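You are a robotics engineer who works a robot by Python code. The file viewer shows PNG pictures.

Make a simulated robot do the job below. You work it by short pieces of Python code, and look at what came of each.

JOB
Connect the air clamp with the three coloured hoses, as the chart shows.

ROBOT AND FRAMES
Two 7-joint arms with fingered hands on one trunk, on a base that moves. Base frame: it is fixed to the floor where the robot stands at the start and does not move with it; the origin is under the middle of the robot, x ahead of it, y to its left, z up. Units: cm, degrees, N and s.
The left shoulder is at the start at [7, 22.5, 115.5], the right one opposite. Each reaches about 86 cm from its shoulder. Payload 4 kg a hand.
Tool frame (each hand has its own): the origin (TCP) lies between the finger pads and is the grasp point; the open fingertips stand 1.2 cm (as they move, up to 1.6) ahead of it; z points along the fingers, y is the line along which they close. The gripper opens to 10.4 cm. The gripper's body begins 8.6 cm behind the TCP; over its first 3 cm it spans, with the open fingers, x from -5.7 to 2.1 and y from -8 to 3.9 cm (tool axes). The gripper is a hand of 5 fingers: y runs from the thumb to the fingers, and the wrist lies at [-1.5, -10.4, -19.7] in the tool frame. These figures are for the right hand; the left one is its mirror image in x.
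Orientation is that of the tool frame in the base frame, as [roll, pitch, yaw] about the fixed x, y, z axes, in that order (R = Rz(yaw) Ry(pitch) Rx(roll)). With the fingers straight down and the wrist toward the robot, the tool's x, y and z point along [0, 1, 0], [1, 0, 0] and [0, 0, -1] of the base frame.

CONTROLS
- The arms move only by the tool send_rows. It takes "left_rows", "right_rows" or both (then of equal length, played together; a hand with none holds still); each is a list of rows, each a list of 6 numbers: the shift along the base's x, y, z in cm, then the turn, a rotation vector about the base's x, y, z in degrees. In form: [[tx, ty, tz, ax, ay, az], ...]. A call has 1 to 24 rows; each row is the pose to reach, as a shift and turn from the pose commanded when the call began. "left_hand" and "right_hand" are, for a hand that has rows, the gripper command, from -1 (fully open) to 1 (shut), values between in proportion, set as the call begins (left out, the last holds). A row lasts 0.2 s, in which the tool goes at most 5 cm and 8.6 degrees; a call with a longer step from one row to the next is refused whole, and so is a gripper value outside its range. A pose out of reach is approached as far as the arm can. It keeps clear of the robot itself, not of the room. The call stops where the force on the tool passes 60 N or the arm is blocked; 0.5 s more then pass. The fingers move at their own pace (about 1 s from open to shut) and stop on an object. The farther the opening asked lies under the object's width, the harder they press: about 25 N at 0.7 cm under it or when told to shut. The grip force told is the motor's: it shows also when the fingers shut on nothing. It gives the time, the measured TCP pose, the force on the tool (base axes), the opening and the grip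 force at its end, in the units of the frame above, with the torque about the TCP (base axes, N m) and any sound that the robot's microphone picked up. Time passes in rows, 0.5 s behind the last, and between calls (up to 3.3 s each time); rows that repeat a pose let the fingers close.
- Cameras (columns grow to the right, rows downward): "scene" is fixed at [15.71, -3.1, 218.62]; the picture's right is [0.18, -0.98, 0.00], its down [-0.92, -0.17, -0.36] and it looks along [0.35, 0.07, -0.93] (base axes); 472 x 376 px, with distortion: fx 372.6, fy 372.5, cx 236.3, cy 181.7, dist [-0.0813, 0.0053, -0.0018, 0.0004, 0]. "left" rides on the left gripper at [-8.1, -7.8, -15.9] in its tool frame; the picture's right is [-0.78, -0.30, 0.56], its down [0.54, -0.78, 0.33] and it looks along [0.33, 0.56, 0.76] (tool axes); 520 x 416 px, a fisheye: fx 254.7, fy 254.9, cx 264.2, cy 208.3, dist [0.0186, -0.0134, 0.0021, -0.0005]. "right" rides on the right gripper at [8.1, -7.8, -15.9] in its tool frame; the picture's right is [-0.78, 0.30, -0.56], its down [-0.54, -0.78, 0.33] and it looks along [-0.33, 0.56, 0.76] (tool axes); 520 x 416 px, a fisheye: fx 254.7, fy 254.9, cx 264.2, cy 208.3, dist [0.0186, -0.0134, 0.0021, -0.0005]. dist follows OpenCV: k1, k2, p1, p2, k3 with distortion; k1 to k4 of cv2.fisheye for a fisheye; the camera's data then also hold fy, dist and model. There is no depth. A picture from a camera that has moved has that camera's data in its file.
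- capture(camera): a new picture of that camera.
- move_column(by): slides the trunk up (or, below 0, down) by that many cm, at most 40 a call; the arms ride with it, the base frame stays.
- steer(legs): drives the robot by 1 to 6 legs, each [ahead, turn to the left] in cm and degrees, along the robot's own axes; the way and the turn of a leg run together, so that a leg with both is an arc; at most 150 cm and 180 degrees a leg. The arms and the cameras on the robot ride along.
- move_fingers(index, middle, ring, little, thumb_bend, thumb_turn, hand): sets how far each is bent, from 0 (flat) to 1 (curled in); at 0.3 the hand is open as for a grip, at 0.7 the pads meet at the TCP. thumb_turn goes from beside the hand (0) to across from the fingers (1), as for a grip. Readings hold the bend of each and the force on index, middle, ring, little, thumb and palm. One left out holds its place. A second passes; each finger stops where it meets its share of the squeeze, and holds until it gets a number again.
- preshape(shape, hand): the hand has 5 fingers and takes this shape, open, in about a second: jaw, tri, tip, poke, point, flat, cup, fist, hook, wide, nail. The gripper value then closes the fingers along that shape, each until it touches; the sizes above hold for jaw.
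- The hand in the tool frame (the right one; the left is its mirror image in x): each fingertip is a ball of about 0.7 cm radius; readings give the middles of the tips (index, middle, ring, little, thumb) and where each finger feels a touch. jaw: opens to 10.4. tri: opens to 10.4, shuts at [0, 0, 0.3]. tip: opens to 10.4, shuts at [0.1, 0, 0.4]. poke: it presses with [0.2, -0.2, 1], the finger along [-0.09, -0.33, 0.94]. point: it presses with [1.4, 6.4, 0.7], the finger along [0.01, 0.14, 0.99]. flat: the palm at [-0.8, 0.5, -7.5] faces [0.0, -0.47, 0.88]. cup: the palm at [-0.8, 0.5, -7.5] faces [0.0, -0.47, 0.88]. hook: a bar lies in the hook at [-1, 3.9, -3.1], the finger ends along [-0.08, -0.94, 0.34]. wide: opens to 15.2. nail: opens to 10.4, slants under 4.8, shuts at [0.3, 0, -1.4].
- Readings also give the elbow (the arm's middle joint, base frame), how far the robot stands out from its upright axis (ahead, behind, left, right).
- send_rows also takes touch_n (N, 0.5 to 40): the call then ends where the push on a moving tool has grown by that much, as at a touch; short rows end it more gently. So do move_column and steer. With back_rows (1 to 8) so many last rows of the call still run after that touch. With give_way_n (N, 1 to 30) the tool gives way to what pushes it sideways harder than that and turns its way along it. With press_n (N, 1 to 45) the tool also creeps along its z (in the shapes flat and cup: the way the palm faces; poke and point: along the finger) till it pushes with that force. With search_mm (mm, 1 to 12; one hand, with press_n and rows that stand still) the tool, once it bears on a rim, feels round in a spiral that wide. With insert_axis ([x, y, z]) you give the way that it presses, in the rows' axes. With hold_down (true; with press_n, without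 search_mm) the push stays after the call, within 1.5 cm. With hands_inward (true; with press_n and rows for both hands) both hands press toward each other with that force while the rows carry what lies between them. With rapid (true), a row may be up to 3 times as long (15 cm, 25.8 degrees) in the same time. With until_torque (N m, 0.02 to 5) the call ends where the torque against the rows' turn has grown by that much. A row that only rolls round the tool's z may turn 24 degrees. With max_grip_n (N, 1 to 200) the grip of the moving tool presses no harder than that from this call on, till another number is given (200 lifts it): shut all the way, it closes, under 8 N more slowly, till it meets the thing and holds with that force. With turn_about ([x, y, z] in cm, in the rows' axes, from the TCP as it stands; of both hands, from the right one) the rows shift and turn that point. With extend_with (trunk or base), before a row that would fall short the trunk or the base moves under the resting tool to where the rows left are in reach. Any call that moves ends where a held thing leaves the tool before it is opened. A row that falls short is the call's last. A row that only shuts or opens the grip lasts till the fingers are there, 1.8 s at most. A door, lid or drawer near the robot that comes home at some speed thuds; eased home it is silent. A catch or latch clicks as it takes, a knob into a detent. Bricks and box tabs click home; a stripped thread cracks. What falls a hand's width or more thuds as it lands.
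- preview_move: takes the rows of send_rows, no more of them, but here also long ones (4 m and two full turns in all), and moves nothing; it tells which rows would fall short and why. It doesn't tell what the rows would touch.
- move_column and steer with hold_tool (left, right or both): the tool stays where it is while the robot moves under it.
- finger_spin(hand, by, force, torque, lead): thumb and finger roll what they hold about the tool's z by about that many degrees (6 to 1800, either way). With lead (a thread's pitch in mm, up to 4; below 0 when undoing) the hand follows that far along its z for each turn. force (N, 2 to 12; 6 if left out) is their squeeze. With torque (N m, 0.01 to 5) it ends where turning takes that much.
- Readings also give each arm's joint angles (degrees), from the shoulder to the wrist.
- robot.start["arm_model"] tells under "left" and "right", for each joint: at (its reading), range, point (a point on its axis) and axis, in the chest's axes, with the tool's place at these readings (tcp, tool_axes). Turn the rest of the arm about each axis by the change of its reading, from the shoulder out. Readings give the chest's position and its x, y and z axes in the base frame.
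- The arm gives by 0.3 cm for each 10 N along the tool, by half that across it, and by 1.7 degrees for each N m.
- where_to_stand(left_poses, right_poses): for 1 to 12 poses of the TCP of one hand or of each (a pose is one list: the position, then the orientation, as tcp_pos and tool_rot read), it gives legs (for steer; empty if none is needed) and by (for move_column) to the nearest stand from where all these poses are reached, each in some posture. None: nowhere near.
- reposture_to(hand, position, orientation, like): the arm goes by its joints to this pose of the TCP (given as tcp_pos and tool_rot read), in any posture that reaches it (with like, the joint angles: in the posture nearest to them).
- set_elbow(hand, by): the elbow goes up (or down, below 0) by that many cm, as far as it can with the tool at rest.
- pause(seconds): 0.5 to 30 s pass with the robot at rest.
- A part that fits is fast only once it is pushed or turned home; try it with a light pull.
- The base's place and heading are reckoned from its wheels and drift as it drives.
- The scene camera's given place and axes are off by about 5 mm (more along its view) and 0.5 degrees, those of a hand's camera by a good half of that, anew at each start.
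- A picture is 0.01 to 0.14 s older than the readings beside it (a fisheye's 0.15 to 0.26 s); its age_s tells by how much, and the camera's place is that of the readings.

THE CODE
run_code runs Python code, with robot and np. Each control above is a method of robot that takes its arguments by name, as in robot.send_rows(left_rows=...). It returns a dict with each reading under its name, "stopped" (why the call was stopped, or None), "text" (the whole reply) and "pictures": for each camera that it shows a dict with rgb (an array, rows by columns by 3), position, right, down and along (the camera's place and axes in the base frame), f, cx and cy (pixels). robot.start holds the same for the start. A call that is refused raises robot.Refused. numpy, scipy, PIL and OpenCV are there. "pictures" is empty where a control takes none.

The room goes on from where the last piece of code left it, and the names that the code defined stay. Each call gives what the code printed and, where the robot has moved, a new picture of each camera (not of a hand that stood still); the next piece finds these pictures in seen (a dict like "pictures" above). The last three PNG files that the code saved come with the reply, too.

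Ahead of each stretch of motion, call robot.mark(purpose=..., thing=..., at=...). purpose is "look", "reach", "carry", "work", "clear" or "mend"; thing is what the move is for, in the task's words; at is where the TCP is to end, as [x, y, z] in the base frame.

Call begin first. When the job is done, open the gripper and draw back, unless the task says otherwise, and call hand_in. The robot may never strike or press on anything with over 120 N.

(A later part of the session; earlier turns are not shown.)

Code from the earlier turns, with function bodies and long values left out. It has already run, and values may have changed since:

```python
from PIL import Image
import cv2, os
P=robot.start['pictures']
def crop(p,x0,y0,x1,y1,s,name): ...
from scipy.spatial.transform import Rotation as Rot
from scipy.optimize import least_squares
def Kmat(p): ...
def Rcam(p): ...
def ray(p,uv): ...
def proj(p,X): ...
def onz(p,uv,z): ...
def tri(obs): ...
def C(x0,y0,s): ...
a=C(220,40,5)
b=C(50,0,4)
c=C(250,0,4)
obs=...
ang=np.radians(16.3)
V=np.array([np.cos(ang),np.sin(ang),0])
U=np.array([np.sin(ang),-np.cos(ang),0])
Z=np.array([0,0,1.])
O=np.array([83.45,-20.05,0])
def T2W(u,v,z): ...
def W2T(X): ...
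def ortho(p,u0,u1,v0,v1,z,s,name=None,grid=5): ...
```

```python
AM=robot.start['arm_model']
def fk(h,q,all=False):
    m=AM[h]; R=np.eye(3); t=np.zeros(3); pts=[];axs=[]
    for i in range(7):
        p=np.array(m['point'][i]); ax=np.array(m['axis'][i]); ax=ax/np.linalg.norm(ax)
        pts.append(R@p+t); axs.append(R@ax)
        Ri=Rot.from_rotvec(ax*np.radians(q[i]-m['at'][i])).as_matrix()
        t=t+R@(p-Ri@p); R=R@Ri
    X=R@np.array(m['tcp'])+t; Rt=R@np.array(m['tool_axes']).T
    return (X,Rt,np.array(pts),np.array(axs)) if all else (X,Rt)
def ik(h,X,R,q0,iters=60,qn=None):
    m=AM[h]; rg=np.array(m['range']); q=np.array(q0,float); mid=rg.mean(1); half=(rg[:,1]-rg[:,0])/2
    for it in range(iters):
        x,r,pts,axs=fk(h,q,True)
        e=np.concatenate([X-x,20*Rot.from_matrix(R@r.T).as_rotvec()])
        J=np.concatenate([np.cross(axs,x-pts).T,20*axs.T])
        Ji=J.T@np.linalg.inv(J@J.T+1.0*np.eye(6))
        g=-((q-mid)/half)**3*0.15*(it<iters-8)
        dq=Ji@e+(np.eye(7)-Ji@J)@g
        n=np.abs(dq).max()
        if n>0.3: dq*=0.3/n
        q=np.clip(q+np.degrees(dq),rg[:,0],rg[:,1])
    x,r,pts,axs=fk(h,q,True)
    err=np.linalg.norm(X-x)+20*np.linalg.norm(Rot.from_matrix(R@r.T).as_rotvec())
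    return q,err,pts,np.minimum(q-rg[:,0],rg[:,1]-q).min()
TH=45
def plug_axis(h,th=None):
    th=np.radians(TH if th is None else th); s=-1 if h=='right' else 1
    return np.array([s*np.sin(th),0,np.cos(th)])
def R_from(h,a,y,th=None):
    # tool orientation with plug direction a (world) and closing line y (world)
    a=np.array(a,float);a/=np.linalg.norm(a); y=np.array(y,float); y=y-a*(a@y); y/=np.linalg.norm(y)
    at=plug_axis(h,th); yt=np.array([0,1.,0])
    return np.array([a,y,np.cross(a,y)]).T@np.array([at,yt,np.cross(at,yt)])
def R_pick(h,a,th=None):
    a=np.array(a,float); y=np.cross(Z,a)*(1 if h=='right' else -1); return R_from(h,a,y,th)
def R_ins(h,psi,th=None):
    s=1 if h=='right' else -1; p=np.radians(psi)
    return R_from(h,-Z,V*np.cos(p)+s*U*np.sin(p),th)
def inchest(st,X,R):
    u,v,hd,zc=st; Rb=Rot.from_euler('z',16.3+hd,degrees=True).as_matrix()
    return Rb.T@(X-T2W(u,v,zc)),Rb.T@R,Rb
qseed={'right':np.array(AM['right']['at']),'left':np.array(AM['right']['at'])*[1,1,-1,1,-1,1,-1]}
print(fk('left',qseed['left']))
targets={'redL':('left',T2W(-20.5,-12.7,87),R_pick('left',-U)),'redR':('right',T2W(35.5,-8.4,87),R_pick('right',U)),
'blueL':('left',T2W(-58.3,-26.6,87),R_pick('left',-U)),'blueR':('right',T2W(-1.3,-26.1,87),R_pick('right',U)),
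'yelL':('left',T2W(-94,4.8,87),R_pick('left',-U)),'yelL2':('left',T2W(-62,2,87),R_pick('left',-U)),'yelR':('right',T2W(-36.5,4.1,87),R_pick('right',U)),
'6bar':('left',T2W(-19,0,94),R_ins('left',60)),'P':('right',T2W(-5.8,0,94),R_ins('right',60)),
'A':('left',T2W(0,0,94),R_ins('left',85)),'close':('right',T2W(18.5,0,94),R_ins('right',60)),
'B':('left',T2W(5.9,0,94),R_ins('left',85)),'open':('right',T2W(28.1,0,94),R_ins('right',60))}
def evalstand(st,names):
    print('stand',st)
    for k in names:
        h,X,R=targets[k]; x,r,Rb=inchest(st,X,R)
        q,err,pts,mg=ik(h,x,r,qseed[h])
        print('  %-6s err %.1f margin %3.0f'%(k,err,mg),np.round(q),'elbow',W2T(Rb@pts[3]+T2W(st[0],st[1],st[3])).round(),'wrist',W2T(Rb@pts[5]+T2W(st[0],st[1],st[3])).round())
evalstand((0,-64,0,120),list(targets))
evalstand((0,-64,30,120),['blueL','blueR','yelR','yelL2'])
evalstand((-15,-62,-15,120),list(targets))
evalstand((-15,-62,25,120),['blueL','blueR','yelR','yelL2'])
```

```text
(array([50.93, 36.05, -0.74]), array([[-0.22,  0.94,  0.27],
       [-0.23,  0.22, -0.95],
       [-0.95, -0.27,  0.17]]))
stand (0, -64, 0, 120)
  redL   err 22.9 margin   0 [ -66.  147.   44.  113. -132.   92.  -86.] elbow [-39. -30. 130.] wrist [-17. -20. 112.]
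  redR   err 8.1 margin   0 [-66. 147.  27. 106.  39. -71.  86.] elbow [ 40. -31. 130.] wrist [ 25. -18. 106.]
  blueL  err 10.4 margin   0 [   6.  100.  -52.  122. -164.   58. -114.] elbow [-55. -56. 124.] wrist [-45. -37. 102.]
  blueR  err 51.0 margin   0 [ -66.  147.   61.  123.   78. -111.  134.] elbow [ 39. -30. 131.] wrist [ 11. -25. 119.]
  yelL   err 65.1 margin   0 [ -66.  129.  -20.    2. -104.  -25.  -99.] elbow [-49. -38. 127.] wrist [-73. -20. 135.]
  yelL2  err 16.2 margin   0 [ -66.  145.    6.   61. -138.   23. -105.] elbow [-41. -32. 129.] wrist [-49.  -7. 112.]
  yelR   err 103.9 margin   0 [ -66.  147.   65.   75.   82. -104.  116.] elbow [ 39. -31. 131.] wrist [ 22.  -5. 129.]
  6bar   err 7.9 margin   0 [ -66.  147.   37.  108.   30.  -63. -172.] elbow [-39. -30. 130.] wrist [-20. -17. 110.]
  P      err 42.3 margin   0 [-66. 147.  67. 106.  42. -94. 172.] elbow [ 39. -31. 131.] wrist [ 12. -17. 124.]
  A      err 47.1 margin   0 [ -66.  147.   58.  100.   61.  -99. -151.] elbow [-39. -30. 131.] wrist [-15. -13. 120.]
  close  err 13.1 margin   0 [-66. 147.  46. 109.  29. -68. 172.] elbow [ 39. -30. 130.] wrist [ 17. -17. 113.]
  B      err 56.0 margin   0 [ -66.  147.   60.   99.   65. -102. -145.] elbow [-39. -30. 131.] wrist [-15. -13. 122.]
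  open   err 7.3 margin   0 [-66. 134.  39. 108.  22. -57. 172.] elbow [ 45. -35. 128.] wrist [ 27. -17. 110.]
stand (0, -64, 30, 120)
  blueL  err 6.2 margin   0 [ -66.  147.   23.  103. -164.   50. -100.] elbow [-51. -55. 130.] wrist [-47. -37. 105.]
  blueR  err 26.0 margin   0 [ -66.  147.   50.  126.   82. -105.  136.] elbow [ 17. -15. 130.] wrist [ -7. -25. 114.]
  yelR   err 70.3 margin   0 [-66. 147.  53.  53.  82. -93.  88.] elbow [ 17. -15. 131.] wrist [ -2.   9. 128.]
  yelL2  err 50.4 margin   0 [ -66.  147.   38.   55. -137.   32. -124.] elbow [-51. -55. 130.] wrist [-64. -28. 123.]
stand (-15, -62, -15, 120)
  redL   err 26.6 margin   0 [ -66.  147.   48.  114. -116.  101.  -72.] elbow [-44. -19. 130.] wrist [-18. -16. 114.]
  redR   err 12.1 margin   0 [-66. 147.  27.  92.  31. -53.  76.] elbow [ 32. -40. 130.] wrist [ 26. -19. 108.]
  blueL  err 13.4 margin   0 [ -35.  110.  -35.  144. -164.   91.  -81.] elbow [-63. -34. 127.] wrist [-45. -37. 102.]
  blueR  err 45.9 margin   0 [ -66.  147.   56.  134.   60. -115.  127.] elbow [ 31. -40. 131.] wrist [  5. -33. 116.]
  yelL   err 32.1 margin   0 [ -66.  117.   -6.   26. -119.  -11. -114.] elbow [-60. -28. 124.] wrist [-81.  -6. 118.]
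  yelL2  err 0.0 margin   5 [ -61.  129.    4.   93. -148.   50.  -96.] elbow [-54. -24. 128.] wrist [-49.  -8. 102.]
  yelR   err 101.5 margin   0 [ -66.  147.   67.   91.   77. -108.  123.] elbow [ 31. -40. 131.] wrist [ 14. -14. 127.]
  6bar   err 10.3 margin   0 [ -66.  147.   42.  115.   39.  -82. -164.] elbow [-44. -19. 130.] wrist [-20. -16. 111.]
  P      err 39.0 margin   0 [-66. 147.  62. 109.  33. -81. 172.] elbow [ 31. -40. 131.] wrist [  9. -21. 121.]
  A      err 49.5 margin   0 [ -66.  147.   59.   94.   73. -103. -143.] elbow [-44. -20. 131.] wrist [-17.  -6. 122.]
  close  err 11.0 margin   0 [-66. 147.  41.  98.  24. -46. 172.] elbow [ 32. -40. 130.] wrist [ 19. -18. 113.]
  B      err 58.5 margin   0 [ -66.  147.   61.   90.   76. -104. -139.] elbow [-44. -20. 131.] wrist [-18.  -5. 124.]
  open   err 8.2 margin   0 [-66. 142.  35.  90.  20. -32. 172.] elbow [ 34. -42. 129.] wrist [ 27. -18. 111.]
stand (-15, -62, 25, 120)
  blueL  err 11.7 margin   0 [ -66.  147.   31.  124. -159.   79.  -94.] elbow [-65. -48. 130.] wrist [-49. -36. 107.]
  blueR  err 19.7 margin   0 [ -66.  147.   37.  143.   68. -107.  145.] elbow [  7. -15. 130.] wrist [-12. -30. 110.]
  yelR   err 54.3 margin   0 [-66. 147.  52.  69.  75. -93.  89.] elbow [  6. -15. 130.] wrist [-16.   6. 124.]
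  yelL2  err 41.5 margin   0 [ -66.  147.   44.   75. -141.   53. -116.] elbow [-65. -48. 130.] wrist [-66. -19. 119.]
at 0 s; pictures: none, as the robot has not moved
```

```python
def rotm(ax,deg): return Rot.from_rotvec(np.array(ax)/np.linalg.norm(ax)*np.radians(deg)).as_matrix()
ARM={}
for h in ('left','right'):
    m=AM[h]; pt=np.array(m['point']); ax=np.array(m['axis']); ax/=np.linalg.norm(ax,axis=1)[:,None]
    def meet(idx):
        A=sum(np.eye(3)-np.outer(ax[i],ax[i]) for i in idx); b=sum((np.eye(3)-np.outer(ax[i],ax[i]))@pt[i] for i in idx)
        X=np.linalg.solve(A,b); return X,[np.linalg.norm(np.cross(X-pt[i],ax[i])) for i in idx]
    S,e1=meet([0,1,2]); W,e2=meet([4,5,6]); E,e3=meet([2,3,4])
    Rt=np.array(m['tool_axes']).T
    print(h,S,np.array(e1),W,np.array(e2),E,np.array(e3),np.linalg.norm(E-S),np.linalg.norm(W-E),Rt.T@(W-m['tcp']),Rt.T@ax[6])
    ARM[h]=dict(S=S,W=W,E=E,ax=ax,pt=pt,Rt=Rt,w=Rt.T@(W-m['tcp']),at=np.array(m['at']),rg=np.array(m['range']))
def decomp(R,a1,a2,a3):
    # R = rot(a1,t1) rot(a2,t2) rot(a3,t3), two solutions
    p=a3; q=R@a3; c=a1@a2
    al=(c*(a2@p)-a1@q)/(c*c-1); be=(c*(a1@q)-a2@p)/(c*c-1); cr=np.cross(a1,a2)
    g2=(1-al*al-be*be-2*al*be*c)/(cr@cr)
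    if g2<0: return []
    out=[]
    def ang(a,u,v):
        u=u-a*(a@u); v=v-a*(a@v); return np.degrees(np.arctan2(a@np.cross(u,v),u@v))
    for g in (np.sqrt(g2),-np.sqrt(g2)):
        z=al*a1+be*a2+g*cr
        t2=ang(a2,p,z); t1=ang(a1,z,q)
        R3=(rotm(a1,t1)@rotm(a2,t2)).T@R
        t3=ang(a3,a2,R3@a2); out.append((t1,t2,t3))
    return out
def wrapq(q,rg):
    mid=rg.mean(1); return (q-mid+180)%360-180+mid
def ikall(h,X,R,step=10):
    A=ARM[h]; W=X+R@A['w']; d=np.linalg.norm(W-A['S'])
    q4s=np.linspace(2,144,72); 
    if 'd4' not in A:
        A['W4']=lambda q4,A=A: A['pt'][3]+rotm(A['ax'][3],q4-A['at'][3])@(A['W']-A['pt'][3])
        A['d4']=np.array([np.linalg.norm(A['W4'](q)-A['S']) for q in q4s])
    d4=A['d4']; i0=d4.argmax()
    if d>d4.max() or d<d4.min(): return []
    q4=np.interp(-d,-d4[i0:],q4s[i0:]); w0=A['W4'](q4)-A['S']; n=(W-A['S'])/d
    c=np.cross(w0/np.linalg.norm(w0),n); R0=Rot.from_rotvec(c/np.linalg.norm(c)*np.arctan2(np.linalg.norm(c),w0@n/np.linalg.norm(w0))).as_matrix()
    out=[]; R4=rotm(A['ax'][3],q4-A['at'][3])
    for sw in range(0,360,step):
        Rs=rotm(n,sw)@R0; E=A['S']+Rs@(A['E']-A['S'])
        for s in decomp(Rs,*A['ax'][:3]):
            qs=wrapq(np.array(s)+A['at'][:3],A['rg'][:3])
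            if (qs<A['rg'][:3,0]).any() or (qs>A['rg'][:3,1]).any(): continue
            Rw=(Rs@R4).T@R@A['Rt'].T
            for w in decomp(Rw,*A['ax'][4:]):
                q=wrapq(np.array([*s,q4-A['at'][3],*w])+A['at'],A['rg'])
                mg=np.minimum(q-A['rg'][:,0],A['rg'][:,1]-q).min()
                out.append((mg,q,E,W))
    return out
def evalstand(st,names,br=(-1,1)):
    print('stand',st)
    for k in names:
        h,X,R=targets[k]; x,r,Rb=inchest(st,X,R); c=T2W(st[0],st[1],st[3])
        sols=ikall(h,x,r)
        if not sols: print('  %-6s out of reach'%k); continue
        for b_ in br:
            ss=[s for s in sols if s[1][5]*b_>0 and (Rb@s[2]+c)[2]>98]
            if not ss: continue
            mg,q,E,W=max(ss,key=lambda s:s[0])
            print('  %-6s margin %3.0f'%(k,mg),np.round(q),'elbow',W2T(Rb@E+c).round(),'wrist',W2T(Rb@W+c).round())
evalstand((0,-64,0,120),list(targets))
evalstand((0,-64,30,120),['blueL','blueR','yelR','yelL2'])
```

```text
left [ 6.98 22.51  0.01] [0. 0. 0.] [46.86 17.51 24.36] [0. 0. 0.] [37.59 37.36  0.98] [1.03 1.41 1.02] 34.03816230164466 32.03665213917275 [  1.5  -10.45 -19.72] [ 0.  -0.6 -0.8]
right [  6.98 -22.49   0.01] [0. 0. 0.] [ 40.88 -33.19  20.68] [0. 0. 0.] [ 12.87 -48.96  20.75] [1.17 1.39 1.18] 34.144653126287814 32.144537148354885 [ -1.5  -10.45 -19.73] [-0.   0.6  0.8]
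stand (0, -64, 0, 120)
  redL   margin  18 [  93.   20. -128.  107.   43.  -97.   84.] elbow [-33. -25. 121.] wrist [ -8. -23. 102.]
  redL   margin  18 [  93.   20. -128.  107. -137.   97.  -96.] elbow [-33. -25. 121.] wrist [ -8. -23. 102.]
  redR   margin  29 [  83.   48. -114.  105.   23.  -86.   61.] elbow [ 47. -34. 117.] wrist [ 23. -19. 102.]
  redR   margin  12 [  92.   44. -127.  105. -152.   82. -112.] elbow [ 46. -32. 120.] wrist [ 23. -19. 102.]
  blueL  margin  24 [-33.  45.  27. 120.   6. -61.  -1.] elbow [-47. -69. 100.] wrist [-45. -37. 102.]
  blueL  margin  -9 [110.  18. 143. 120. 173.  63. -25.] elbow [-34. -26. 130.] wrist [-45. -37. 102.]
  blueR  margin   3 [  88.  -19. -122.   96.   67. -112.  103.] elbow [ 11. -25. 118.] wrist [-14. -37. 102.]
  blueR  margin   3 [  88.  -19. -122.   96. -113.  112.  -77.] elbow [ 11. -25. 118.] wrist [-14. -37. 102.]
  yelL   out of reach
  yelL2  margin  55 [ 41.  41. -20.  57.   5. -50. -10.] elbow [-44. -39. 101.] wrist [-49.  -8. 102.]
  yelL2  margin  27 [ 84.   4. 119.  57. 136.  15.  55.] elbow [-26. -23. 116.] wrist [-49.  -8. 102.]
  yelR   out of reach
  6bar   margin  33 [ 49.  40. -61. 107.   8. -82. 133.] elbow [-44. -37. 103.] wrist [-17. -18. 107.]
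  6bar   margin  11 [ 106.   32. -136.  107. -151.   65.    1.] elbow [-40. -29. 127.] wrist [-17. -18. 107.]
  P      margin  21 [ 49.  -2. -62.  83. -12. -94. 131.] elbow [ 20. -31.  98.] wrist [ -7. -18. 107.]
  P      margin  22 [  92.   -1. -117.   83. -139.   82.   -4.] elbow [ 21. -23. 121.] wrist [ -7. -18. 107.]
  A      margin   6 [ 105.  -16. -139.   74.   76.  -80. -166.] elbow [-13. -25. 128.] wrist [  9. -16. 107.]
  A      margin  18 [  92.   -5. -117.   74. -127.   96.    6.] elbow [-19. -23. 120.] wrist [  9. -16. 107.]
  close  margin  33 [ 52.  40. -65. 107.   9. -82. 135.] elbow [ 44. -36. 104.] wrist [ 17. -18. 107.]
  close  margin  11 [ 101.   35. -128.  107. -153.   69.   -5.] elbow [ 42. -29. 125.] wrist [ 17. -18. 107.]
  B      margin   7 [  54.  -16.  -62.   61.  -17. -108.  148.] elbow [-12. -30. 101.] wrist [ 15. -16. 107.]
  B      margin  11 [  79.  -12. -100.   61. -146.  104.   -6.] elbow [-14. -25. 113.] wrist [ 15. -16. 107.]
  open   margin  37 [ 51.  54. -63. 107.  14. -69. 134.] elbow [ 50. -41. 107.] wrist [ 27. -18. 107.]
  open   margin   6 [ 102.   50. -130.  107. -158.   59.  -11.] elbow [ 48. -35. 124.] wrist [ 27. -18. 107.]
stand (0, -64, 30, 120)
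  blueL  margin  41 [ 34.  46. -48. 103.   7. -64.   6.] elbow [-51. -69. 100.] wrist [-45. -37. 102.]
  blueL  margin  -1 [  99.   44. -137.  103. -165.   54. -120.] elbow [-55. -59. 123.] wrist [-45. -37. 102.]
  blueR  margin  12 [  99.    1. -135.  118.   85. -101.  130.] elbow [ -1. -18. 125.] wrist [-14. -37. 102.]
  blueR  margin  12 [  99.    1. -135.  118.  -95.  101.  -50.] elbow [ -1. -18. 125.] wrist [-14. -37. 102.]
  yelR   out of reach
  yelL2  out of reach
at 0 s; pictures: none, as the robot has not moved
```

```python
TH=70
def plug_axis(h,th=None):
    th=np.radians(TH if th is None else th); s=1 if h=='right' else -1
    return np.array([s*np.sin(th),0,np.cos(th)])
def R_pick(h,a,th=None):
    a=np.array(a,float); y=np.cross(Z,a)*(-1 if h=='right' else 1); return R_from(h,a,y,th)
def R_ins(h,psi=0,th=None):
    # psi: hand's body swung from straight in front (0) toward its own side (+)
    s=-1 if h=='right' else 1; p=np.radians(psi)
    return R_from(h,-Z,s*U*np.cos(p)-V*np.sin(p),th)
print(np.array([U,V,Z])@R_ins('right',0),np.array([U,V,Z])@R_ins('right',20),np.array([U,V,Z])@R_pick('right',-U),sep='\n')
targets={'redR':('left',T2W(35.5,-8.4,87),R_pick('left',U)),'P':('left',T2W(-5.8,0,94),R_ins('left',0)),
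'redL':('right',T2W(-20.5,-12.7,87),R_pick('right',-U)),'6bar':('right',T2W(-19,0,94),R_ins('right',0)),
'blueR':('left',T2W(-1.3,-26.1,87),R_pick('left',U)),'A':('left',T2W(0,0,94),R_ins('left',0)),
'blueL':('right',T2W(-36,-22,87),R_pick('right',-U)),'close':('right',T2W(18.5,0,94),R_ins('right',0)),
'yelR':('left',T2W(-36.5,4.1,87),R_pick('left',U)),'B':('left',T2W(5.9,0,94),R_ins('left',0)),
'yelL':('right',T2W(-42,-3,87),R_pick('right',-U)),'open':('right',T2W(28.1,0,94),R_ins('right',0))}
def best(st,k):
    h,X,R=targets[k]; x,r,Rb=inchest(st,X,R); c=T2W(st[0],st[1],st[3])
    ss=[s for s in ikall(h,x,r,15) if s[1][5]<0 and (Rb@s[2]+c)[2]>100]
    return max([s[0] for s in ss],default=-99)
for st in [(-12,-60,118),(-5,-60,118),(-12,-60,128),(-18,-56,118)]:
    print(st)
    for k in targets:
        print('  %-6s'%k,[int(best((st[0],st[1],hd,st[2]),k)) for hd in (-45,-30,-15,0,15,30,45)])
ortho(P['right'],-90,110,-170,0,0,5,'a.png',20)
ortho(P['scene'],-130,110,-90,0,0,5,'b.png',20)
```

```text
[[-0.   -1.    0.  ]
 [-0.34 -0.    0.94]
 [-0.94  0.   -0.34]]
[[ 0.12 -0.94 -0.32]
 [-0.32 -0.34  0.88]
 [-0.94  0.   -0.34]]
[[-0.94  0.   -0.34]
 [-0.    1.    0.  ]
 [ 0.34  0.   -0.94]]
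(-12, -60, 118)
  redR   [32, 6, -99, -99, -99, -99, -99]
  P      [7, 15, 27, 39, 28, 10, -99]
  redL   [-99, 8, 23, 33, 21, 9, -99]
  6bar   [-99, 9, 27, 40, 27, 16, 7]
  blueR  [-99, -99, 8, 18, 20, 9, -99]
  A      [10, 21, 33, 37, 19, 1, -99]
  blueL  [-99, -99, -99, 11, 23, 19, 11]
  close  [23, 35, 47, 40, 32, 30, 27]
  yelR   [30, 38, 45, 57, 50, 23, -99]
  B      [17, 28, 41, 27, 9, -99, -99]
  yelL   [-99, -99, -99, -99, 20, 42, 37]
  open   [12, 20, 28, 31, 38, 31, 23]
(-5, -60, 118)
  redR   [39, 22, -99, -99, -99, -99, -99]
  P      [5, 11, 21, 34, 39, 20, 2]
  redL   [-99, -99, 12, 28, 31, 18, 7]
  6bar   [-99, -99, 15, 34, 35, 23, 12]
  blueR  [-99, -99, -99, 7, 17, 22, 11]
  A      [6, 14, 25, 38, 30, 12, -99]
  blueL  [-99, -99, -99, -99, 14, 23, 15]
  close  [23, 45, 46, 34, 25, 21, 22]
  yelR   [35, 41, 52, 63, 54, 24, -99]
  B      [10, 20, 32, 39, 21, 3, -99]
  yelL   [-99, -99, -99, -99, 5, 29, 39]
  open   [21, 30, 40, 42, 36, 30, 26]
(-12, -60, 128)
  redR   [27, -99, -99, -99, -99, -99, -99]
  P      [20, 28, 39, 44, 26, 8, -99]
  redL   [-99, 8, 23, 39, 31, 21, 12]
  6bar   [-99, 7, 25, 43, 39, 29, 21]
  blueR  [6, 12, 20, 28, 24, 13, 6]
  A      [24, 33, 45, 35, 17, -99, -99]
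  blueL  [-99, -99, 1, 13, 27, 24, 18]
  close  [11, 22, 30, 39, 36, 42, 31]
  yelR   [32, 47, 55, 68, 45, 11, -99]
  B      [29, 40, 43, 25, 6, -99, -99]
  yelL   [-99, -99, -99, -99, 17, 39, 44]
  open   [-99, 13, 22, 25, 20, 47, 18]
(-18, -56, 118)
  redR   [18, -99, -99, -99, -99, -99, -99]
  P      [5, 15, 27, 38, 21, 5, -99]
  redL   [5, 20, 31, 19, 8, -99, -99]
  6bar   [5, 22, 39, 27, 16, 6, -99]
  blueR  [-99, 5, 14, 15, 8, -99, -99]
  A      [12, 23, 35, 28, 11, -99, -99]
  blueL  [-99, -99, 7, 18, 19, 10, 1]
  close  [24, 29, 36, 37, 34, 28, 25]
  yelR   [23, 26, 33, 45, 51, 28, 1]
  B      [20, 32, 35, 17, 0, -99, -99]
  yelL   [-99, -99, -99, 12, 32, 37, 26]
  open   [11, 17, 23, 19, 37, 32, 11]
at 0 s; pictures: a.png, b.png
```

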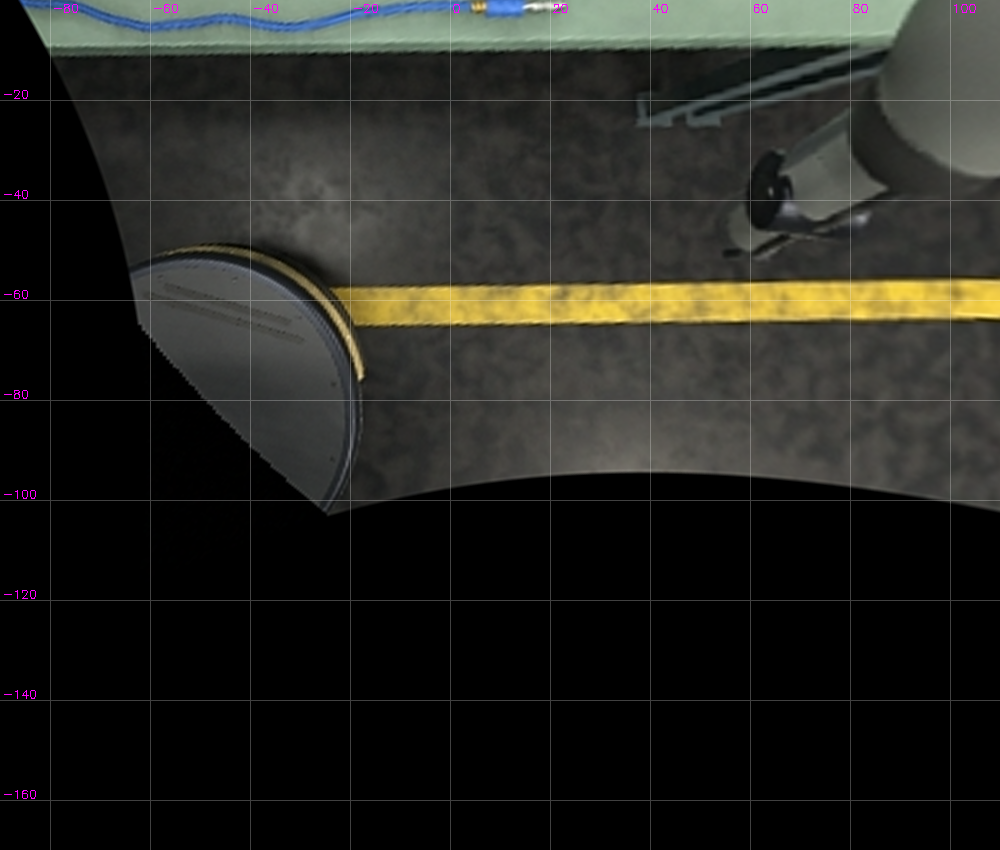

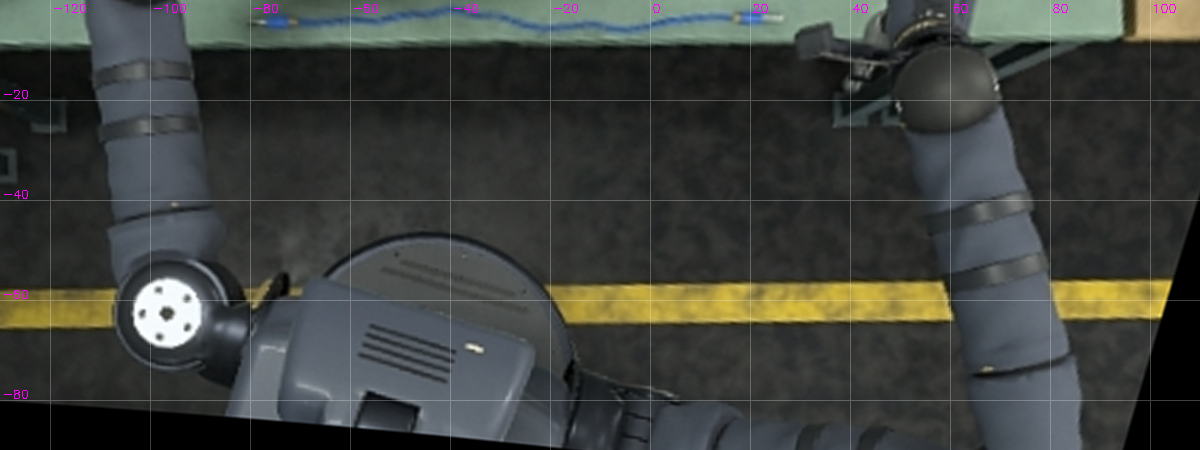

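```python
import pickle, copy
LOG=[]   # pictures with the readings beside them
EPOCH=0
last=dict(robot.start)
def keep(r):
    global last
    last={**last,**{k:v for k,v in r.items() if k!='pictures'}}
    for cam,p in (r.get('pictures') or {}).items():
        p=dict(p); p['cam']=cam; p['epoch']=EPOCH; p['id']=len(LOG)
        p['st']={k:v for k,v in last.items() if k not in('pictures','arm_model','text')}
        LOG.append(p)
    return r
keep(robot.start)
Xc,rr=tri([(P['scene'],a(150,115)),(P['left'],c(30,215))]); print('chart top left',W2T(Xc),rr)
robot.mark(purpose='reach',thing='red hose, left plug',at=list(T2W(-20.5,-12.7,87)))
r=keep(robot.preshape(shape='tip',hand='right'))
print(r['text'])
```

```text
chart top left [-21.61  24.32 112.08] [ 1.38  0.44 -0.75  0.44]
time_s: 0.9
left_tcp_pos: [57.39, 15.96, 120.19]
left_tool_rot: [179.9, 0.0, 90.2]
left_ft_force: [-0.2, -0.3, 0.1]
left_ft_torque: [0.01, 0.01, 0.0]
left_finger_gap: 10.37
left_finger_force: 0.0
left_shape: jaw
left_bend: [0.3, 0.3, 0.3, 0.3, 0.3, 0.97]
left_finger forces: [0.0, 0.0, 0.1, 0.0, 0.1, 0.1]
left_fingertips: [[-0.57, 5.8, 0.27], [1.12, 5.92, 0.44], [2.77, 6.0, 0.01], [4.21, 5.74, -1.88], [0.03, -5.88, 0.19]]
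left_joint angles: [90.4, 27.1, -43.3, 92.9, 55.8, -115.2, 44.5]
left_elbow: [36.67, 36.36, 116.96]
right_tcp_pos: [51.33, -31.73, 116.47]
right_tool_rot: [179.9, 0.0, 89.9]
right_ft_force: [-0.5, 0.3, 0.4]
right_ft_torque: [-0.03, 0.0, 0.01]
right_finger_gap: 10.34
right_finger_force: 0.1
right_shape: tip
right_bend: [0.31, 0.9, 0.92, 0.92, 0.3, 0.97]
right_finger forces: [0.1, 0.0, 0.0, 0.0, 0.0, 0.1]
right_fingertips: [[0.02, 5.81, 0.25], [-0.95, -0.23, -4.36], [-2.45, -0.75, -5.04], [-3.64, -0.85, -5.43], [-0.02, -5.93, 0.18]]
right_joint angles: [-13.1, 128.2, 28.3, 107.5, 107.1, -57.6, 37.6]
right_elbow: [13.8, -47.75, 135.73]
trunk travel left (down, up): [-65.0, 29.0]
robot x, y, heading: [-0.13, 0.17, 0.1]
stands out: [64.9, 27.0, 44.3, 56.0]
chest position: [0.03, 0.01, 115.37]
chest axes: [[1.0, 0.0, -0.0001], [0.0, 1.0, 0.0001], [0.0001, -0.0001, 1.0]]
at 1 s; pictures: scene
```

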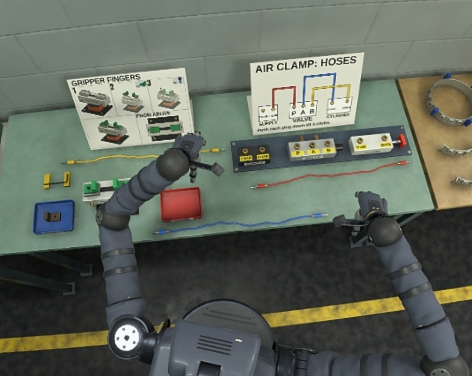

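```python
def sim_legs(x,y,hd,legs):
    for a_,t in legs:
        tr=np.radians(t); h=np.radians(hd)
        f,l=(a_,0) if abs(tr)<1e-6 else (a_*np.sin(tr)/tr,a_*(1-np.cos(tr))/tr)
        x+=f*np.cos(h)-l*np.sin(h); y+=f*np.sin(h)+l*np.cos(h); hd+=t
    return np.array([x,y,hd])
goal=T2W(-8,-60,0); ghd=16.3+4
def f(p): return sim_legs(0,0,0,[[3,p[0]],[p[1],0],[8,ghd-p[0]]])[:2]-goal[:2]
s=least_squares(f,[-55,25]).x
legs=[[3,round(s[0],1)],[round(s[1],1),0],[8,round(ghd-s[0],1)]]
print(goal,legs)
robot.mark(purpose='reach',thing='red hose, left plug',at=list(T2W(-20.5,-12.7,87)))
EPOCH=1
r=keep(robot.steer(legs=legs))
print(r['text'])
```

```text
[ 23.62 -29.21   0.  ] [[3, np.float64(-60.6)], [np.float64(29.0), 0], [8, np.float64(80.9)]]
time_s: 9.2
left_tcp_pos: [70.43, 7.01, 120.12]
left_tool_rot: [180.0, 0.0, 111.7]
left_ft_force: [0.1, 0.6, 0.4]
left_ft_torque: [-0.03, 0.01, 0.0]
left_finger_gap: 10.39
left_finger_force: 0.0
left_shape: jaw
left_bend: [0.3, 0.3, 0.3, 0.3, 0.3, 0.97]
left_finger forces: [0.1, 0.0, 0.0, 0.0, 0.1, 0.0]
left_fingertips: [[-0.57, 5.8, 0.27], [1.12, 5.92, 0.44], [2.77, 6.0, 0.01], [4.21, 5.74, -1.88], [0.03, -5.88, 0.19]]
left_joint angles: [90.4, 27.0, -43.3, 93.0, 55.8, -115.3, 44.5]
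left_elbow: [44.1, 18.47, 116.97]
right_tcp_pos: [82.52, -39.64, 116.39]
right_tool_rot: [180.0, 0.1, 111.7]
right_ft_force: [0.2, 0.1, -0.3]
right_ft_torque: [0.03, 0.0, 0.02]
right_finger_gap: 10.37
right_finger_force: 0.1
right_shape: tip
right_bend: [0.3, 0.93, 0.95, 0.96, 0.3, 0.97]
right_finger forces: [0.0, 0.0, 0.0, 0.0, 0.0, 0.0]
right_fingertips: [[0.03, 5.82, 0.13], [-0.85, -0.28, -4.68], [-2.5, -0.7, -5.52], [-3.67, -0.84, -6.09], [-0.05, -5.95, 0.18]]
right_joint angles: [-13.0, 128.2, 28.3, 107.6, 107.0, -57.6, 37.6]
right_elbow: [53.5, -68.58, 135.5]
trunk travel left (down, up): [-65.0, 29.0]
robot x, y, heading: [23.04, -29.64, 21.4]
stands out: [64.9, 27.0, 44.2, 56.0]
chest position: [23.13, -29.06, 115.44]
chest axes: [[0.9292, 0.3696, 0.0], [-0.3696, 0.9292, 0.0004], [0.0001, -0.0004, 1.0]]
at 9 s; pictures: scene, right, left
```

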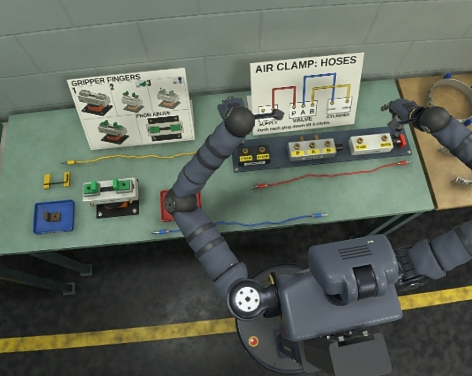

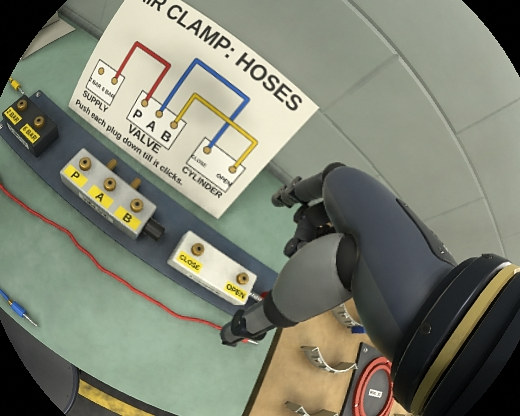

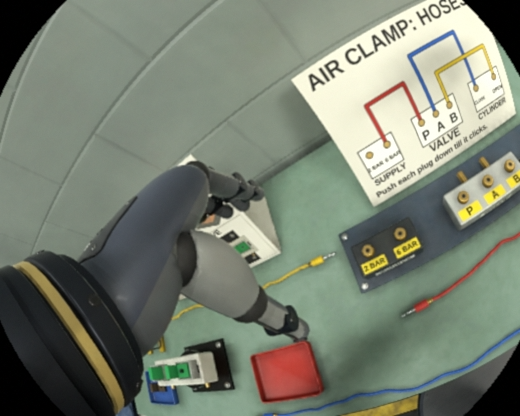

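```python
from scipy import ndimage as ndi
LM={'2bar':T2W(-25.4,0,91.8),'6bar':T2W(-19,0,91.8),'P':T2W(-5.8,0,91.9),'A':T2W(0,0,91.9),'B':T2W(5.85,0,92),'close':T2W(18.45,0,92.1),'open':T2W(28.1,0,92.2),
'sFL':T2W(-29.2,-4.7,86.5),'sBL':T2W(-29.2,6.2,86.6),'sFR':T2W(38.6,-4.5,86.6),'sBR':T2W(38.6,6.3,86.6)}
def patches(items,name,R=12,s=8,cols=8):
    # items: (picture, centre uv, label, [marks])
    tiles=[]
    for it in items:
        p,uv,lab=it[:3]; x0=int(round(uv[0]))-R; y0=int(round(uv[1]))-R
        M=np.array([[1/s,0,x0-0.5+0.5/s],[0,1/s,y0-0.5+0.5/s]])
        t=cv2.warpAffine(np.asarray(p['rgb']).astype(np.uint8),M,((2*R+1)*s,(2*R+1)*s),flags=cv2.INTER_CUBIC|cv2.WARP_INVERSE_MAP)
        for j,m in enumerate(it[3] if len(it)>3 else [uv]):
            q=((np.array(m)-[x0,y0]+0.5)*s-0.5); cv2.drawMarker(t,(int(round(q[0])),int(round(q[1]))),[(0,255,255),(255,0,255),(0,255,0)][j%3],cv2.MARKER_CROSS,7,1)
        cv2.putText(t,'%s %d,%d'%(lab,x0,y0),(2,12),0,0.42,(255,255,255),1); tiles.append(t)
    while len(tiles)%cols: tiles.append(np.zeros_like(tiles[0]))
    Image.fromarray(np.vstack([np.hstack(tiles[i:i+cols]) for i in range(0,len(tiles),cols)])).save(name)
def inpic(p,uv,m=4):
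    h,w=p['rgb'].shape[:2]
    return m<uv[0]<w-m and m<uv[1]<h-m and (p['model']!='fisheye' or np.hypot(uv[0]-p['cx'],uv[1]-p['cy'])<275)
def blob(p,uv,rad,sig,sign=-1):
    # subpixel extremum of a centre-surround filter near uv
    g=np.asarray(p['rgb']).astype(np.float32); g=g[...,0] if sign<0 else g.mean(2)
    s=8;R=int(rad+5*sig+2); x0=int(round(uv[0]))-R; y0=int(round(uv[1]))-R
    M=np.array([[1/s,0,x0],[0,1/s,y0]])
    t=cv2.warpAffine(g,M,(2*R*s+1,2*R*s+1),flags=cv2.INTER_CUBIC|cv2.WARP_INVERSE_MAP,borderMode=cv2.BORDER_REPLICATE)
    d=sign*(ndi.gaussian_filter(t,sig*s)-ndi.gaussian_filter(t,sig*s*1.6))
    yy,xx=np.mgrid[:t.shape[0],:t.shape[1]]; X=x0+xx/s; Y=y0+yy/s
    loc=(d==ndi.maximum_filter(d,5))&(np.hypot(X-uv[0],Y-uv[1])<rad)
    if not loc.any(): return None,0
    i=np.argmax(np.where(loc,d,-1e9)); return np.array([X.flat[i],Y.flat[i]]),d.flat[i]
print([(p['id'],p['cam'],p['epoch']) for p in LOG])
items=[]
for p in LOG:
    if p['id']==3: continue
    for k,X in LM.items():
        uv=proj(p,X)
        if inpic(p,uv): items.append((p,uv,'%d %s'%(p['id'],k)))
patches(items,'a.png',R=10,s=7,cols=10)
```

```text
[(0, 'scene', 0), (1, 'right', 0), (2, 'left', 0)]
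at 9 s; pictures: a.png
```

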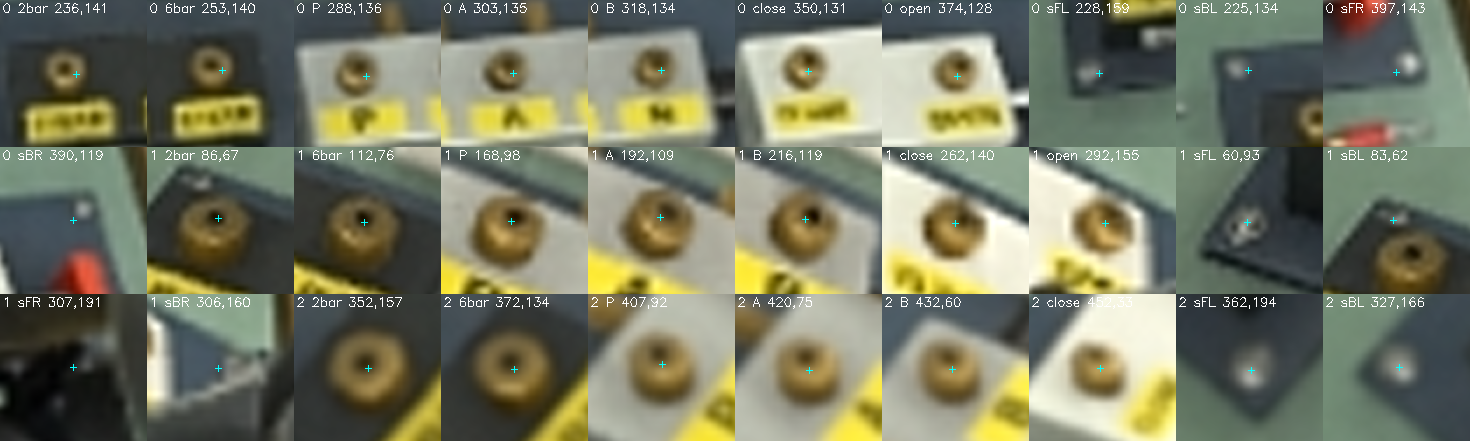

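```python
def grab(cams=('scene','right','left')):
    out={}
    for cam in cams:
        r=robot.capture(camera=cam); keep(r); out[cam]=LOG[-1]
    return out
def logseen():
    keep({'pictures':seen}); return {p['cam']:p for p in LOG[-len(seen):]}
S=logseen()
print([(p['id'],p['cam'],p['epoch']) for p in LOG])
items=[]
for p in LOG[4:]:
    for k,X in LM.items():
        uv=proj(p,X)
        if inpic(p,uv): items.append((p,uv,'%d %s'%(p['id'],k)))
patches(items,'a.png',R=14,s=8,cols=6)
for h in ('right','left'):
    p=S[h]; st=p['st']; Rt=Rot.from_euler('xyz',st[h+'_tool_rot'],degrees=True).as_matrix()
    print(h,Rt.T@(p['position']-st[h+'_tcp_pos']),(Rt.T@Rcam(p)).T.ravel()*100,p['position'],st[h+'_tcp_pos'],p['right'])
    p=P[h]; st=robot.start; Rt=Rot.from_euler('xyz',st[h+'_tool_rot'],degrees=True).as_matrix()
    print(h,Rt.T@(p['position']-st[h+'_tcp_pos']),(Rt.T@Rcam(p)).T.ravel()*100)
```

```text
[(0, 'scene', 0), (1, 'right', 0), (2, 'left', 0), (3, 'scene', 1), (4, 'right', 1), (5, 'left', 1)]
right [  8.08  -7.91 -15.86] [-77.79  29.53 -55.47 -53.34 -77.7   33.43 -33.23  55.59  76.19] [ 72.17 -35.03 132.24] [82.52, -39.64, 116.39] [ 0.56 -0.61  0.56]
right [  8.08  -7.81 -15.89] [-77.42  29.97 -55.75 -53.87 -77.45  33.17 -33.24  55.71  76.1 ]
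left [ -8.16  -7.99 -15.93] [-77.63 -29.61  55.65  53.43 -77.75  33.17  33.44  55.48  76.18] [ 66.02  -3.53 136.05] [70.43, 7.01, 120.12] [ 0.01 -0.83 -0.56]
left [ -8.09  -8.03 -15.88] [-77.53 -29.98  55.58  53.71 -77.6   33.06  33.22  55.49  76.27]
at 9 s; pictures: a.png
```

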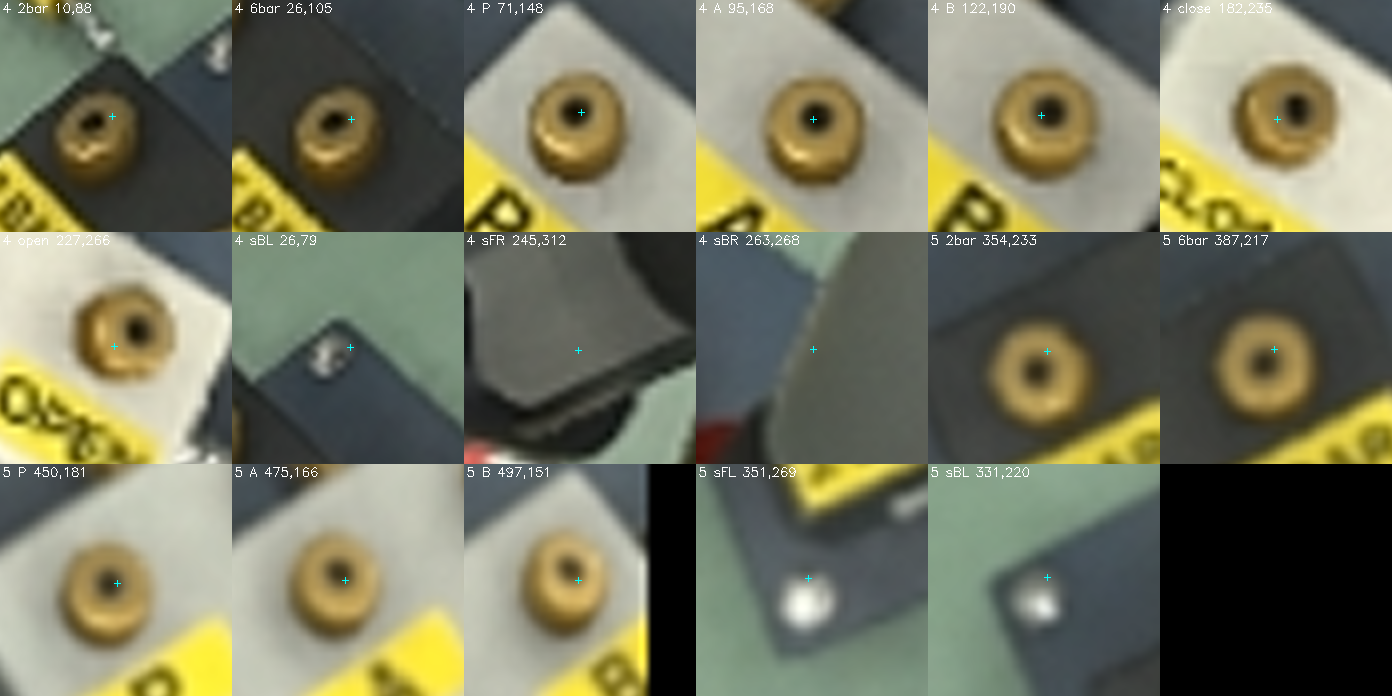

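```python
OBS={}  # (picture id, landmark) -> (uv, sigma)
CAL={'right':np.zeros(6),'left':np.zeros(6),'scene':np.zeros(6)}; EP={0:np.zeros(3)}; NZ={}
PORTS=['2bar','6bar','P','A','B','close','open']
def epT(e):
    R=Rot.from_euler('z',e[2],degrees=True).as_matrix(); return R,O-R@O+np.array([e[0],e[1],0])
def cor(p,cal=None,ep=None,nz=None):
    # picture with its camera in the true frame
    c=(CAL if cal is None else cal)[p['cam']]+(NZ if nz is None else nz).get(p['id'],np.zeros(6))
    R=Rcam(p); pos=np.array(p['position'])+R@c[:3]; R=R@Rot.from_rotvec(c[3:],degrees=True).as_matrix()
    if p['cam']!='scene':
        Re,te=epT((EP if ep is None else ep).get(p['epoch'],np.zeros(3))); R=Re@R; pos=Re@pos+te
    q=dict(p); q.update(position=pos,right=R[:,0],down=R[:,1],along=R[:,2]); return q
def to_odo(X,R=None):
    Re,te=epT(EP.get(EPOCH,np.zeros(3))); x=Re.T@(np.array(X)-te)
    return x if R is None else (x,Re.T@R)
def tool(h,st=None,epoch=None):
    st=last if st is None else st; Re,te=epT(EP.get(EPOCH if epoch is None else epoch,np.zeros(3)))
    return Re@np.array(st[h+'_tcp_pos'])+te,Re@Rot.from_euler('xyz',st[h+'_tool_rot'],degrees=True).as_matrix()
def BA(verbose=True):
    lms=sorted({k for _,k in OBS}); ids=sorted({i for i,_ in OBS}); eps=sorted({LOG[i]['epoch'] for i in ids if LOG[i]['cam']!='scene'}-{0})
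    hid=[i for i in ids if LOG[i]['cam']!='scene']
    by={i:[k for (j,k) in OBS if j==i] for i in ids}
    def unpack(x):
        n=0; lm={}
        for k in lms: lm[k]=x[n:n+3]; n+=3
        cal={}
        for c_ in ('right','left','scene'): cal[c_]=x[n:n+6]; n+=6
        ep={0:np.zeros(3)}
        for e in eps: ep[e]=x[n:n+3]; n+=3
        nz={}
        for i in hid: nz[i]=x[n:n+6]; n+=6
        return lm,cal,ep,nz
    x0=np.concatenate([LM[k] for k in lms]+[CAL[c_] for c_ in ('right','left','scene')]+[EP.get(e,np.zeros(3)) for e in eps]+[NZ.get(i,np.zeros(6)) for i in hid])
    def res(x):
        lm,cal,ep,nz=unpack(x); r=[]
        for i in ids:
            uv=proj(cor(LOG[i],cal,ep,nz),np.array([lm[k] for k in by[i]]))
            r.append(((uv-np.array([OBS[i,k][0] for k in by[i]]))/np.array([OBS[i,k][1] for k in by[i]])[:,None]).ravel())
        for c_ in ('right','left'): r.append(cal[c_]/[.25,.25,.25,.3,.3,.3])
        r.append(cal['scene']/[.5,.5,1,.5,.5,.5])
        for e in eps: r.append(ep[e]/2.0)
        for i in hid: r.append(nz[i]/[.04,.04,.04,.08,.08,.08])
        pz=np.array([lm[k] for k in PORTS]); r.append((pz[:,2]-pz[:,2].mean())/0.04)
        d=pz[-1]-pz[0]; n=np.cross(Z,d); n/=np.linalg.norm(n); r.append((pz-pz.mean(0))@n/0.03)
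        sz=np.array([lm[k][2] for k in lms if k[0]=='s' and len(k)==3]); r.append((sz-sz.mean())/0.04)
        return np.concatenate(r)
    s=least_squares(res,x0,loss='soft_l1',f_scale=2.0,max_nfev=30)
    lm,cal,ep,nz=unpack(s.x); LM.update(lm); CAL.update(cal); EP.update(ep); NZ.update(nz)
    if verbose:
        for k in lms: print(k,W2T(LM[k]),end='; ')
        print(); print('cal',CAL); print('ep',EP)
        for i in ids:
            e=np.array([proj(cor(LOG[i]),LM[k])-OBS[i,k][0] for k in by[i]]); 
            if verbose>1 or i>=ids[-1]-4: print(i,LOG[i]['cam'],len(e),'rms %.2f max %.2f'%(np.sqrt((e**2).mean()),np.abs(e).max()),by[i][int(np.abs(e).max(1).argmax())],NZ.get(i,''))
def detect(p,keys,rad=3.5,sg=0.3):
    items=[]; q=cor(p)
    for k in keys:
        uv=proj(q,LM[k])
        if not inpic(p,uv): continue
        pxcm=p['f']/np.linalg.norm(LM[k]-q['position'])
        if k in PORTS: m,v=blob(p,uv,rad,max(0.8,0.2*pxcm),-1)
        else: m,v=blob(p,uv,rad,max(1.0,0.4*pxcm),1)
        if m is None: continue
        OBS[p['id'],k]=(m,sg*(1 if k in PORTS else 2.5)); items.append((p,m,'%d %s'%(p['id'],k),[m,uv]))
    return items
items=[]
items+=detect(LOG[0],PORTS+['sFL','sBL','sFR','sBR'],3,0.4)
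items+=detect(LOG[1],PORTS+['sFL'],2.5,0.4)
items+=detect(LOG[2],PORTS+['sFL','sBL'],2.5,0.4)
items+=detect(LOG[4],PORTS+['sBL'],4.2)
items+=detect(LOG[5],PORTS+['sFL','sBL'],4.2)
patches(items,'a.png',R=9,s=7,cols=11)
BA(2)
```

```text
2bar [-25.58   0.17  91.58]; 6bar [-19.11   0.24  91.58]; A [ 0.25  0.48 91.58]; B [ 6.24  0.57 91.58]; P [-5.7   0.41 91.59]; close [19.19  0.73 91.59]; open [29.11  0.85 91.58]; sBL [-29.43   6.2   86.18]; sBR [39.84  6.92 86.18]; sFL [-29.37  -4.71  86.18]; sFR [40.01 -4.04 86.18]; 
cal {'right': array([ 0.03, -0.  , -0.07, -0.09, -0.05,  0.06]), 'left': array([ 0.02,  0.02,  0.07, -0.24, -0.09,  0.05]), 'scene': array([ 0.09, -0.01,  0.03, -0.04,  0.08,  0.09])}
ep {0: array([0., 0., 0.]), 1: array([ 0.43, -0.26, -0.53])}
0 scene 11 rms 1.11 max 3.16 6bar 
1 right 8 rms 0.15 max 0.42 sFL [-0.    0.01 -0.   -0.03 -0.    0.01]
2 left 8 rms 0.13 max 0.24 sFL [ 0.    0.    0.01 -0.03 -0.03 -0.01]
4 right 8 rms 0.06 max 0.10 6bar [ 0.   -0.01 -0.    0.02 -0.   -0.  ]
5 left 7 rms 0.09 max 0.17 sFL [ 0.   -0.   -0.01  0.01  0.02  0.01]
at 9 s; pictures: a.png
```

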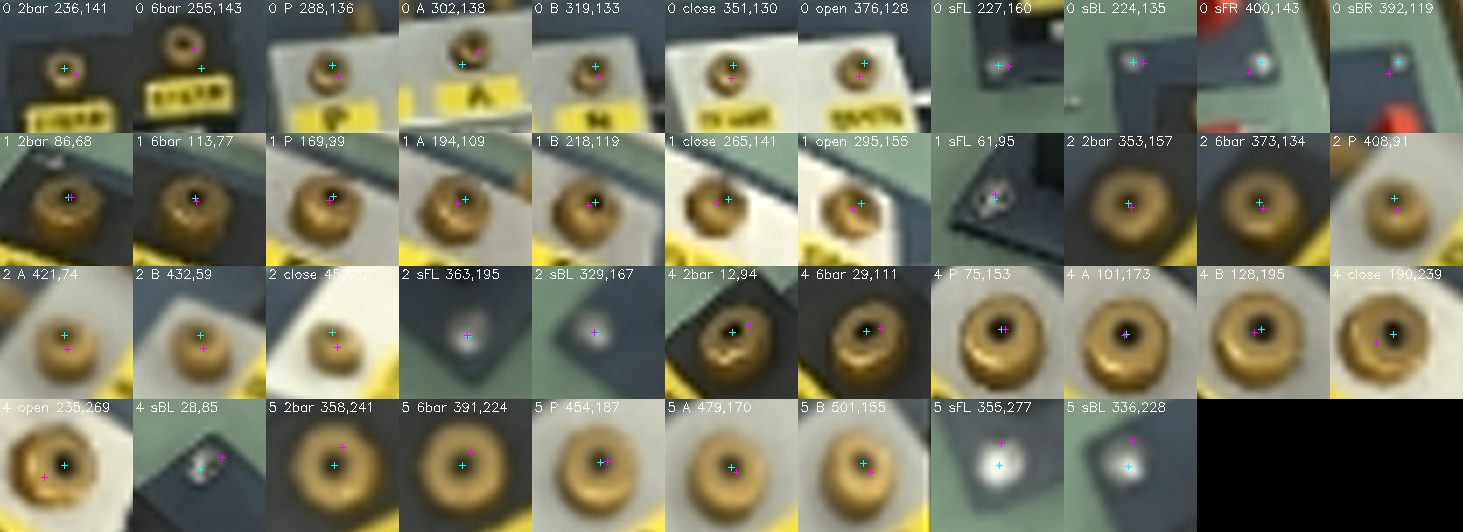

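```python
for k in ('6bar','A'): OBS.pop((0,k))
for (i,k) in list(OBS):
    if i in(0,1,2) and k in PORTS and k not in('2bar','6bar'): OBS[i,k]=(OBS[i,k][0],0.7)
O0=O.copy()
def epT(e):
    R=Rot.from_euler('z',e[2],degrees=True).as_matrix(); return R,O0-R@O0+np.array([e[0],e[1],0])
BA(2)
d=LM['open']-LM['2bar']; d[2]=0; U=d/np.linalg.norm(d); V=np.cross(Z,U); O=LM['A']*[1,1,0]; ang=np.arctan2(V[1],V[0]); print(np.degrees(ang),O)
print({k:W2T(v) for k,v in LM.items()})
ims=[ortho(cor(LOG[i]),-28,-14,-17,-9,86.4,36,grid=2) for i in (1,2,5,0)]
ims+=[ortho(cor(LOG[i]),28,42,-13,-5,86.4,36,grid=2) for i in (4,0)]
Image.fromarray(np.vstack([np.hstack(ims[:2]),np.hstack(ims[2:4]),np.hstack(ims[4:])])).save('a.png')
```

```text
2bar [-25.57   0.24  91.53]; 6bar [-19.11   0.32  91.54]; A [ 0.31  0.54 91.54]; B [ 6.29  0.62 91.53]; P [-5.66  0.47 91.53]; close [19.24  0.76 91.54]; open [29.17  0.88 91.53]; sBL [-29.42   6.28  86.13]; sBR [39.85  6.92 86.13]; sFL [-29.37  -4.65  86.13]; sFR [40.04 -4.03 86.13]; 
cal {'right': array([ 0.05,  0.02, -0.04, -0.07, -0.06,  0.09]), 'left': array([-0.03,  0.03,  0.06, -0.2 , -0.09,  0.07]), 'scene': array([ 0.08,  0.03,  0.26, -0.08,  0.13, -0.04])}
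ep {0: array([0., 0., 0.]), 1: array([ 0.46, -0.29, -0.56])}
0 scene 9 rms 0.10 max 0.21 P 
1 right 8 rms 0.17 max 0.44 sFL [ 0.    0.    0.   -0.02  0.    0.01]
2 left 8 rms 0.16 max 0.26 P [-0.    0.    0.01 -0.02 -0.02 -0.  ]
4 right 8 rms 0.04 max 0.07 open [ 0.   -0.   -0.    0.02 -0.01  0.  ]
5 left 7 rms 0.05 max 0.10 sFL [ 0.   -0.   -0.01  0.01  0.02  0.01]
16.961221313542296 [ 84.06 -20.2    0.  ]
{'2bar': array([-25.89,  -0.  ,  91.53]), '6bar': array([-19.42,  -0.  ,  91.54]), 'P': array([-5.97, -0.  , 91.53]), 'A': array([ 0.  ,  0.  , 91.54]), 'B': array([ 5.98,  0.  , 91.53]), 'close': array([18.93,  0.  , 91.54]), 'open': array([28.86, -0.  , 91.53]), 'sFL': array([-29.74,  -4.85,  86.13]), 'sBL': array([-29.67,   6.07,  86.13]), 'sFR': array([39.67, -5.03, 86.13]), 'sBR': array([39.6 ,  5.91, 86.13])}
at 9 s; pictures: a.png
```

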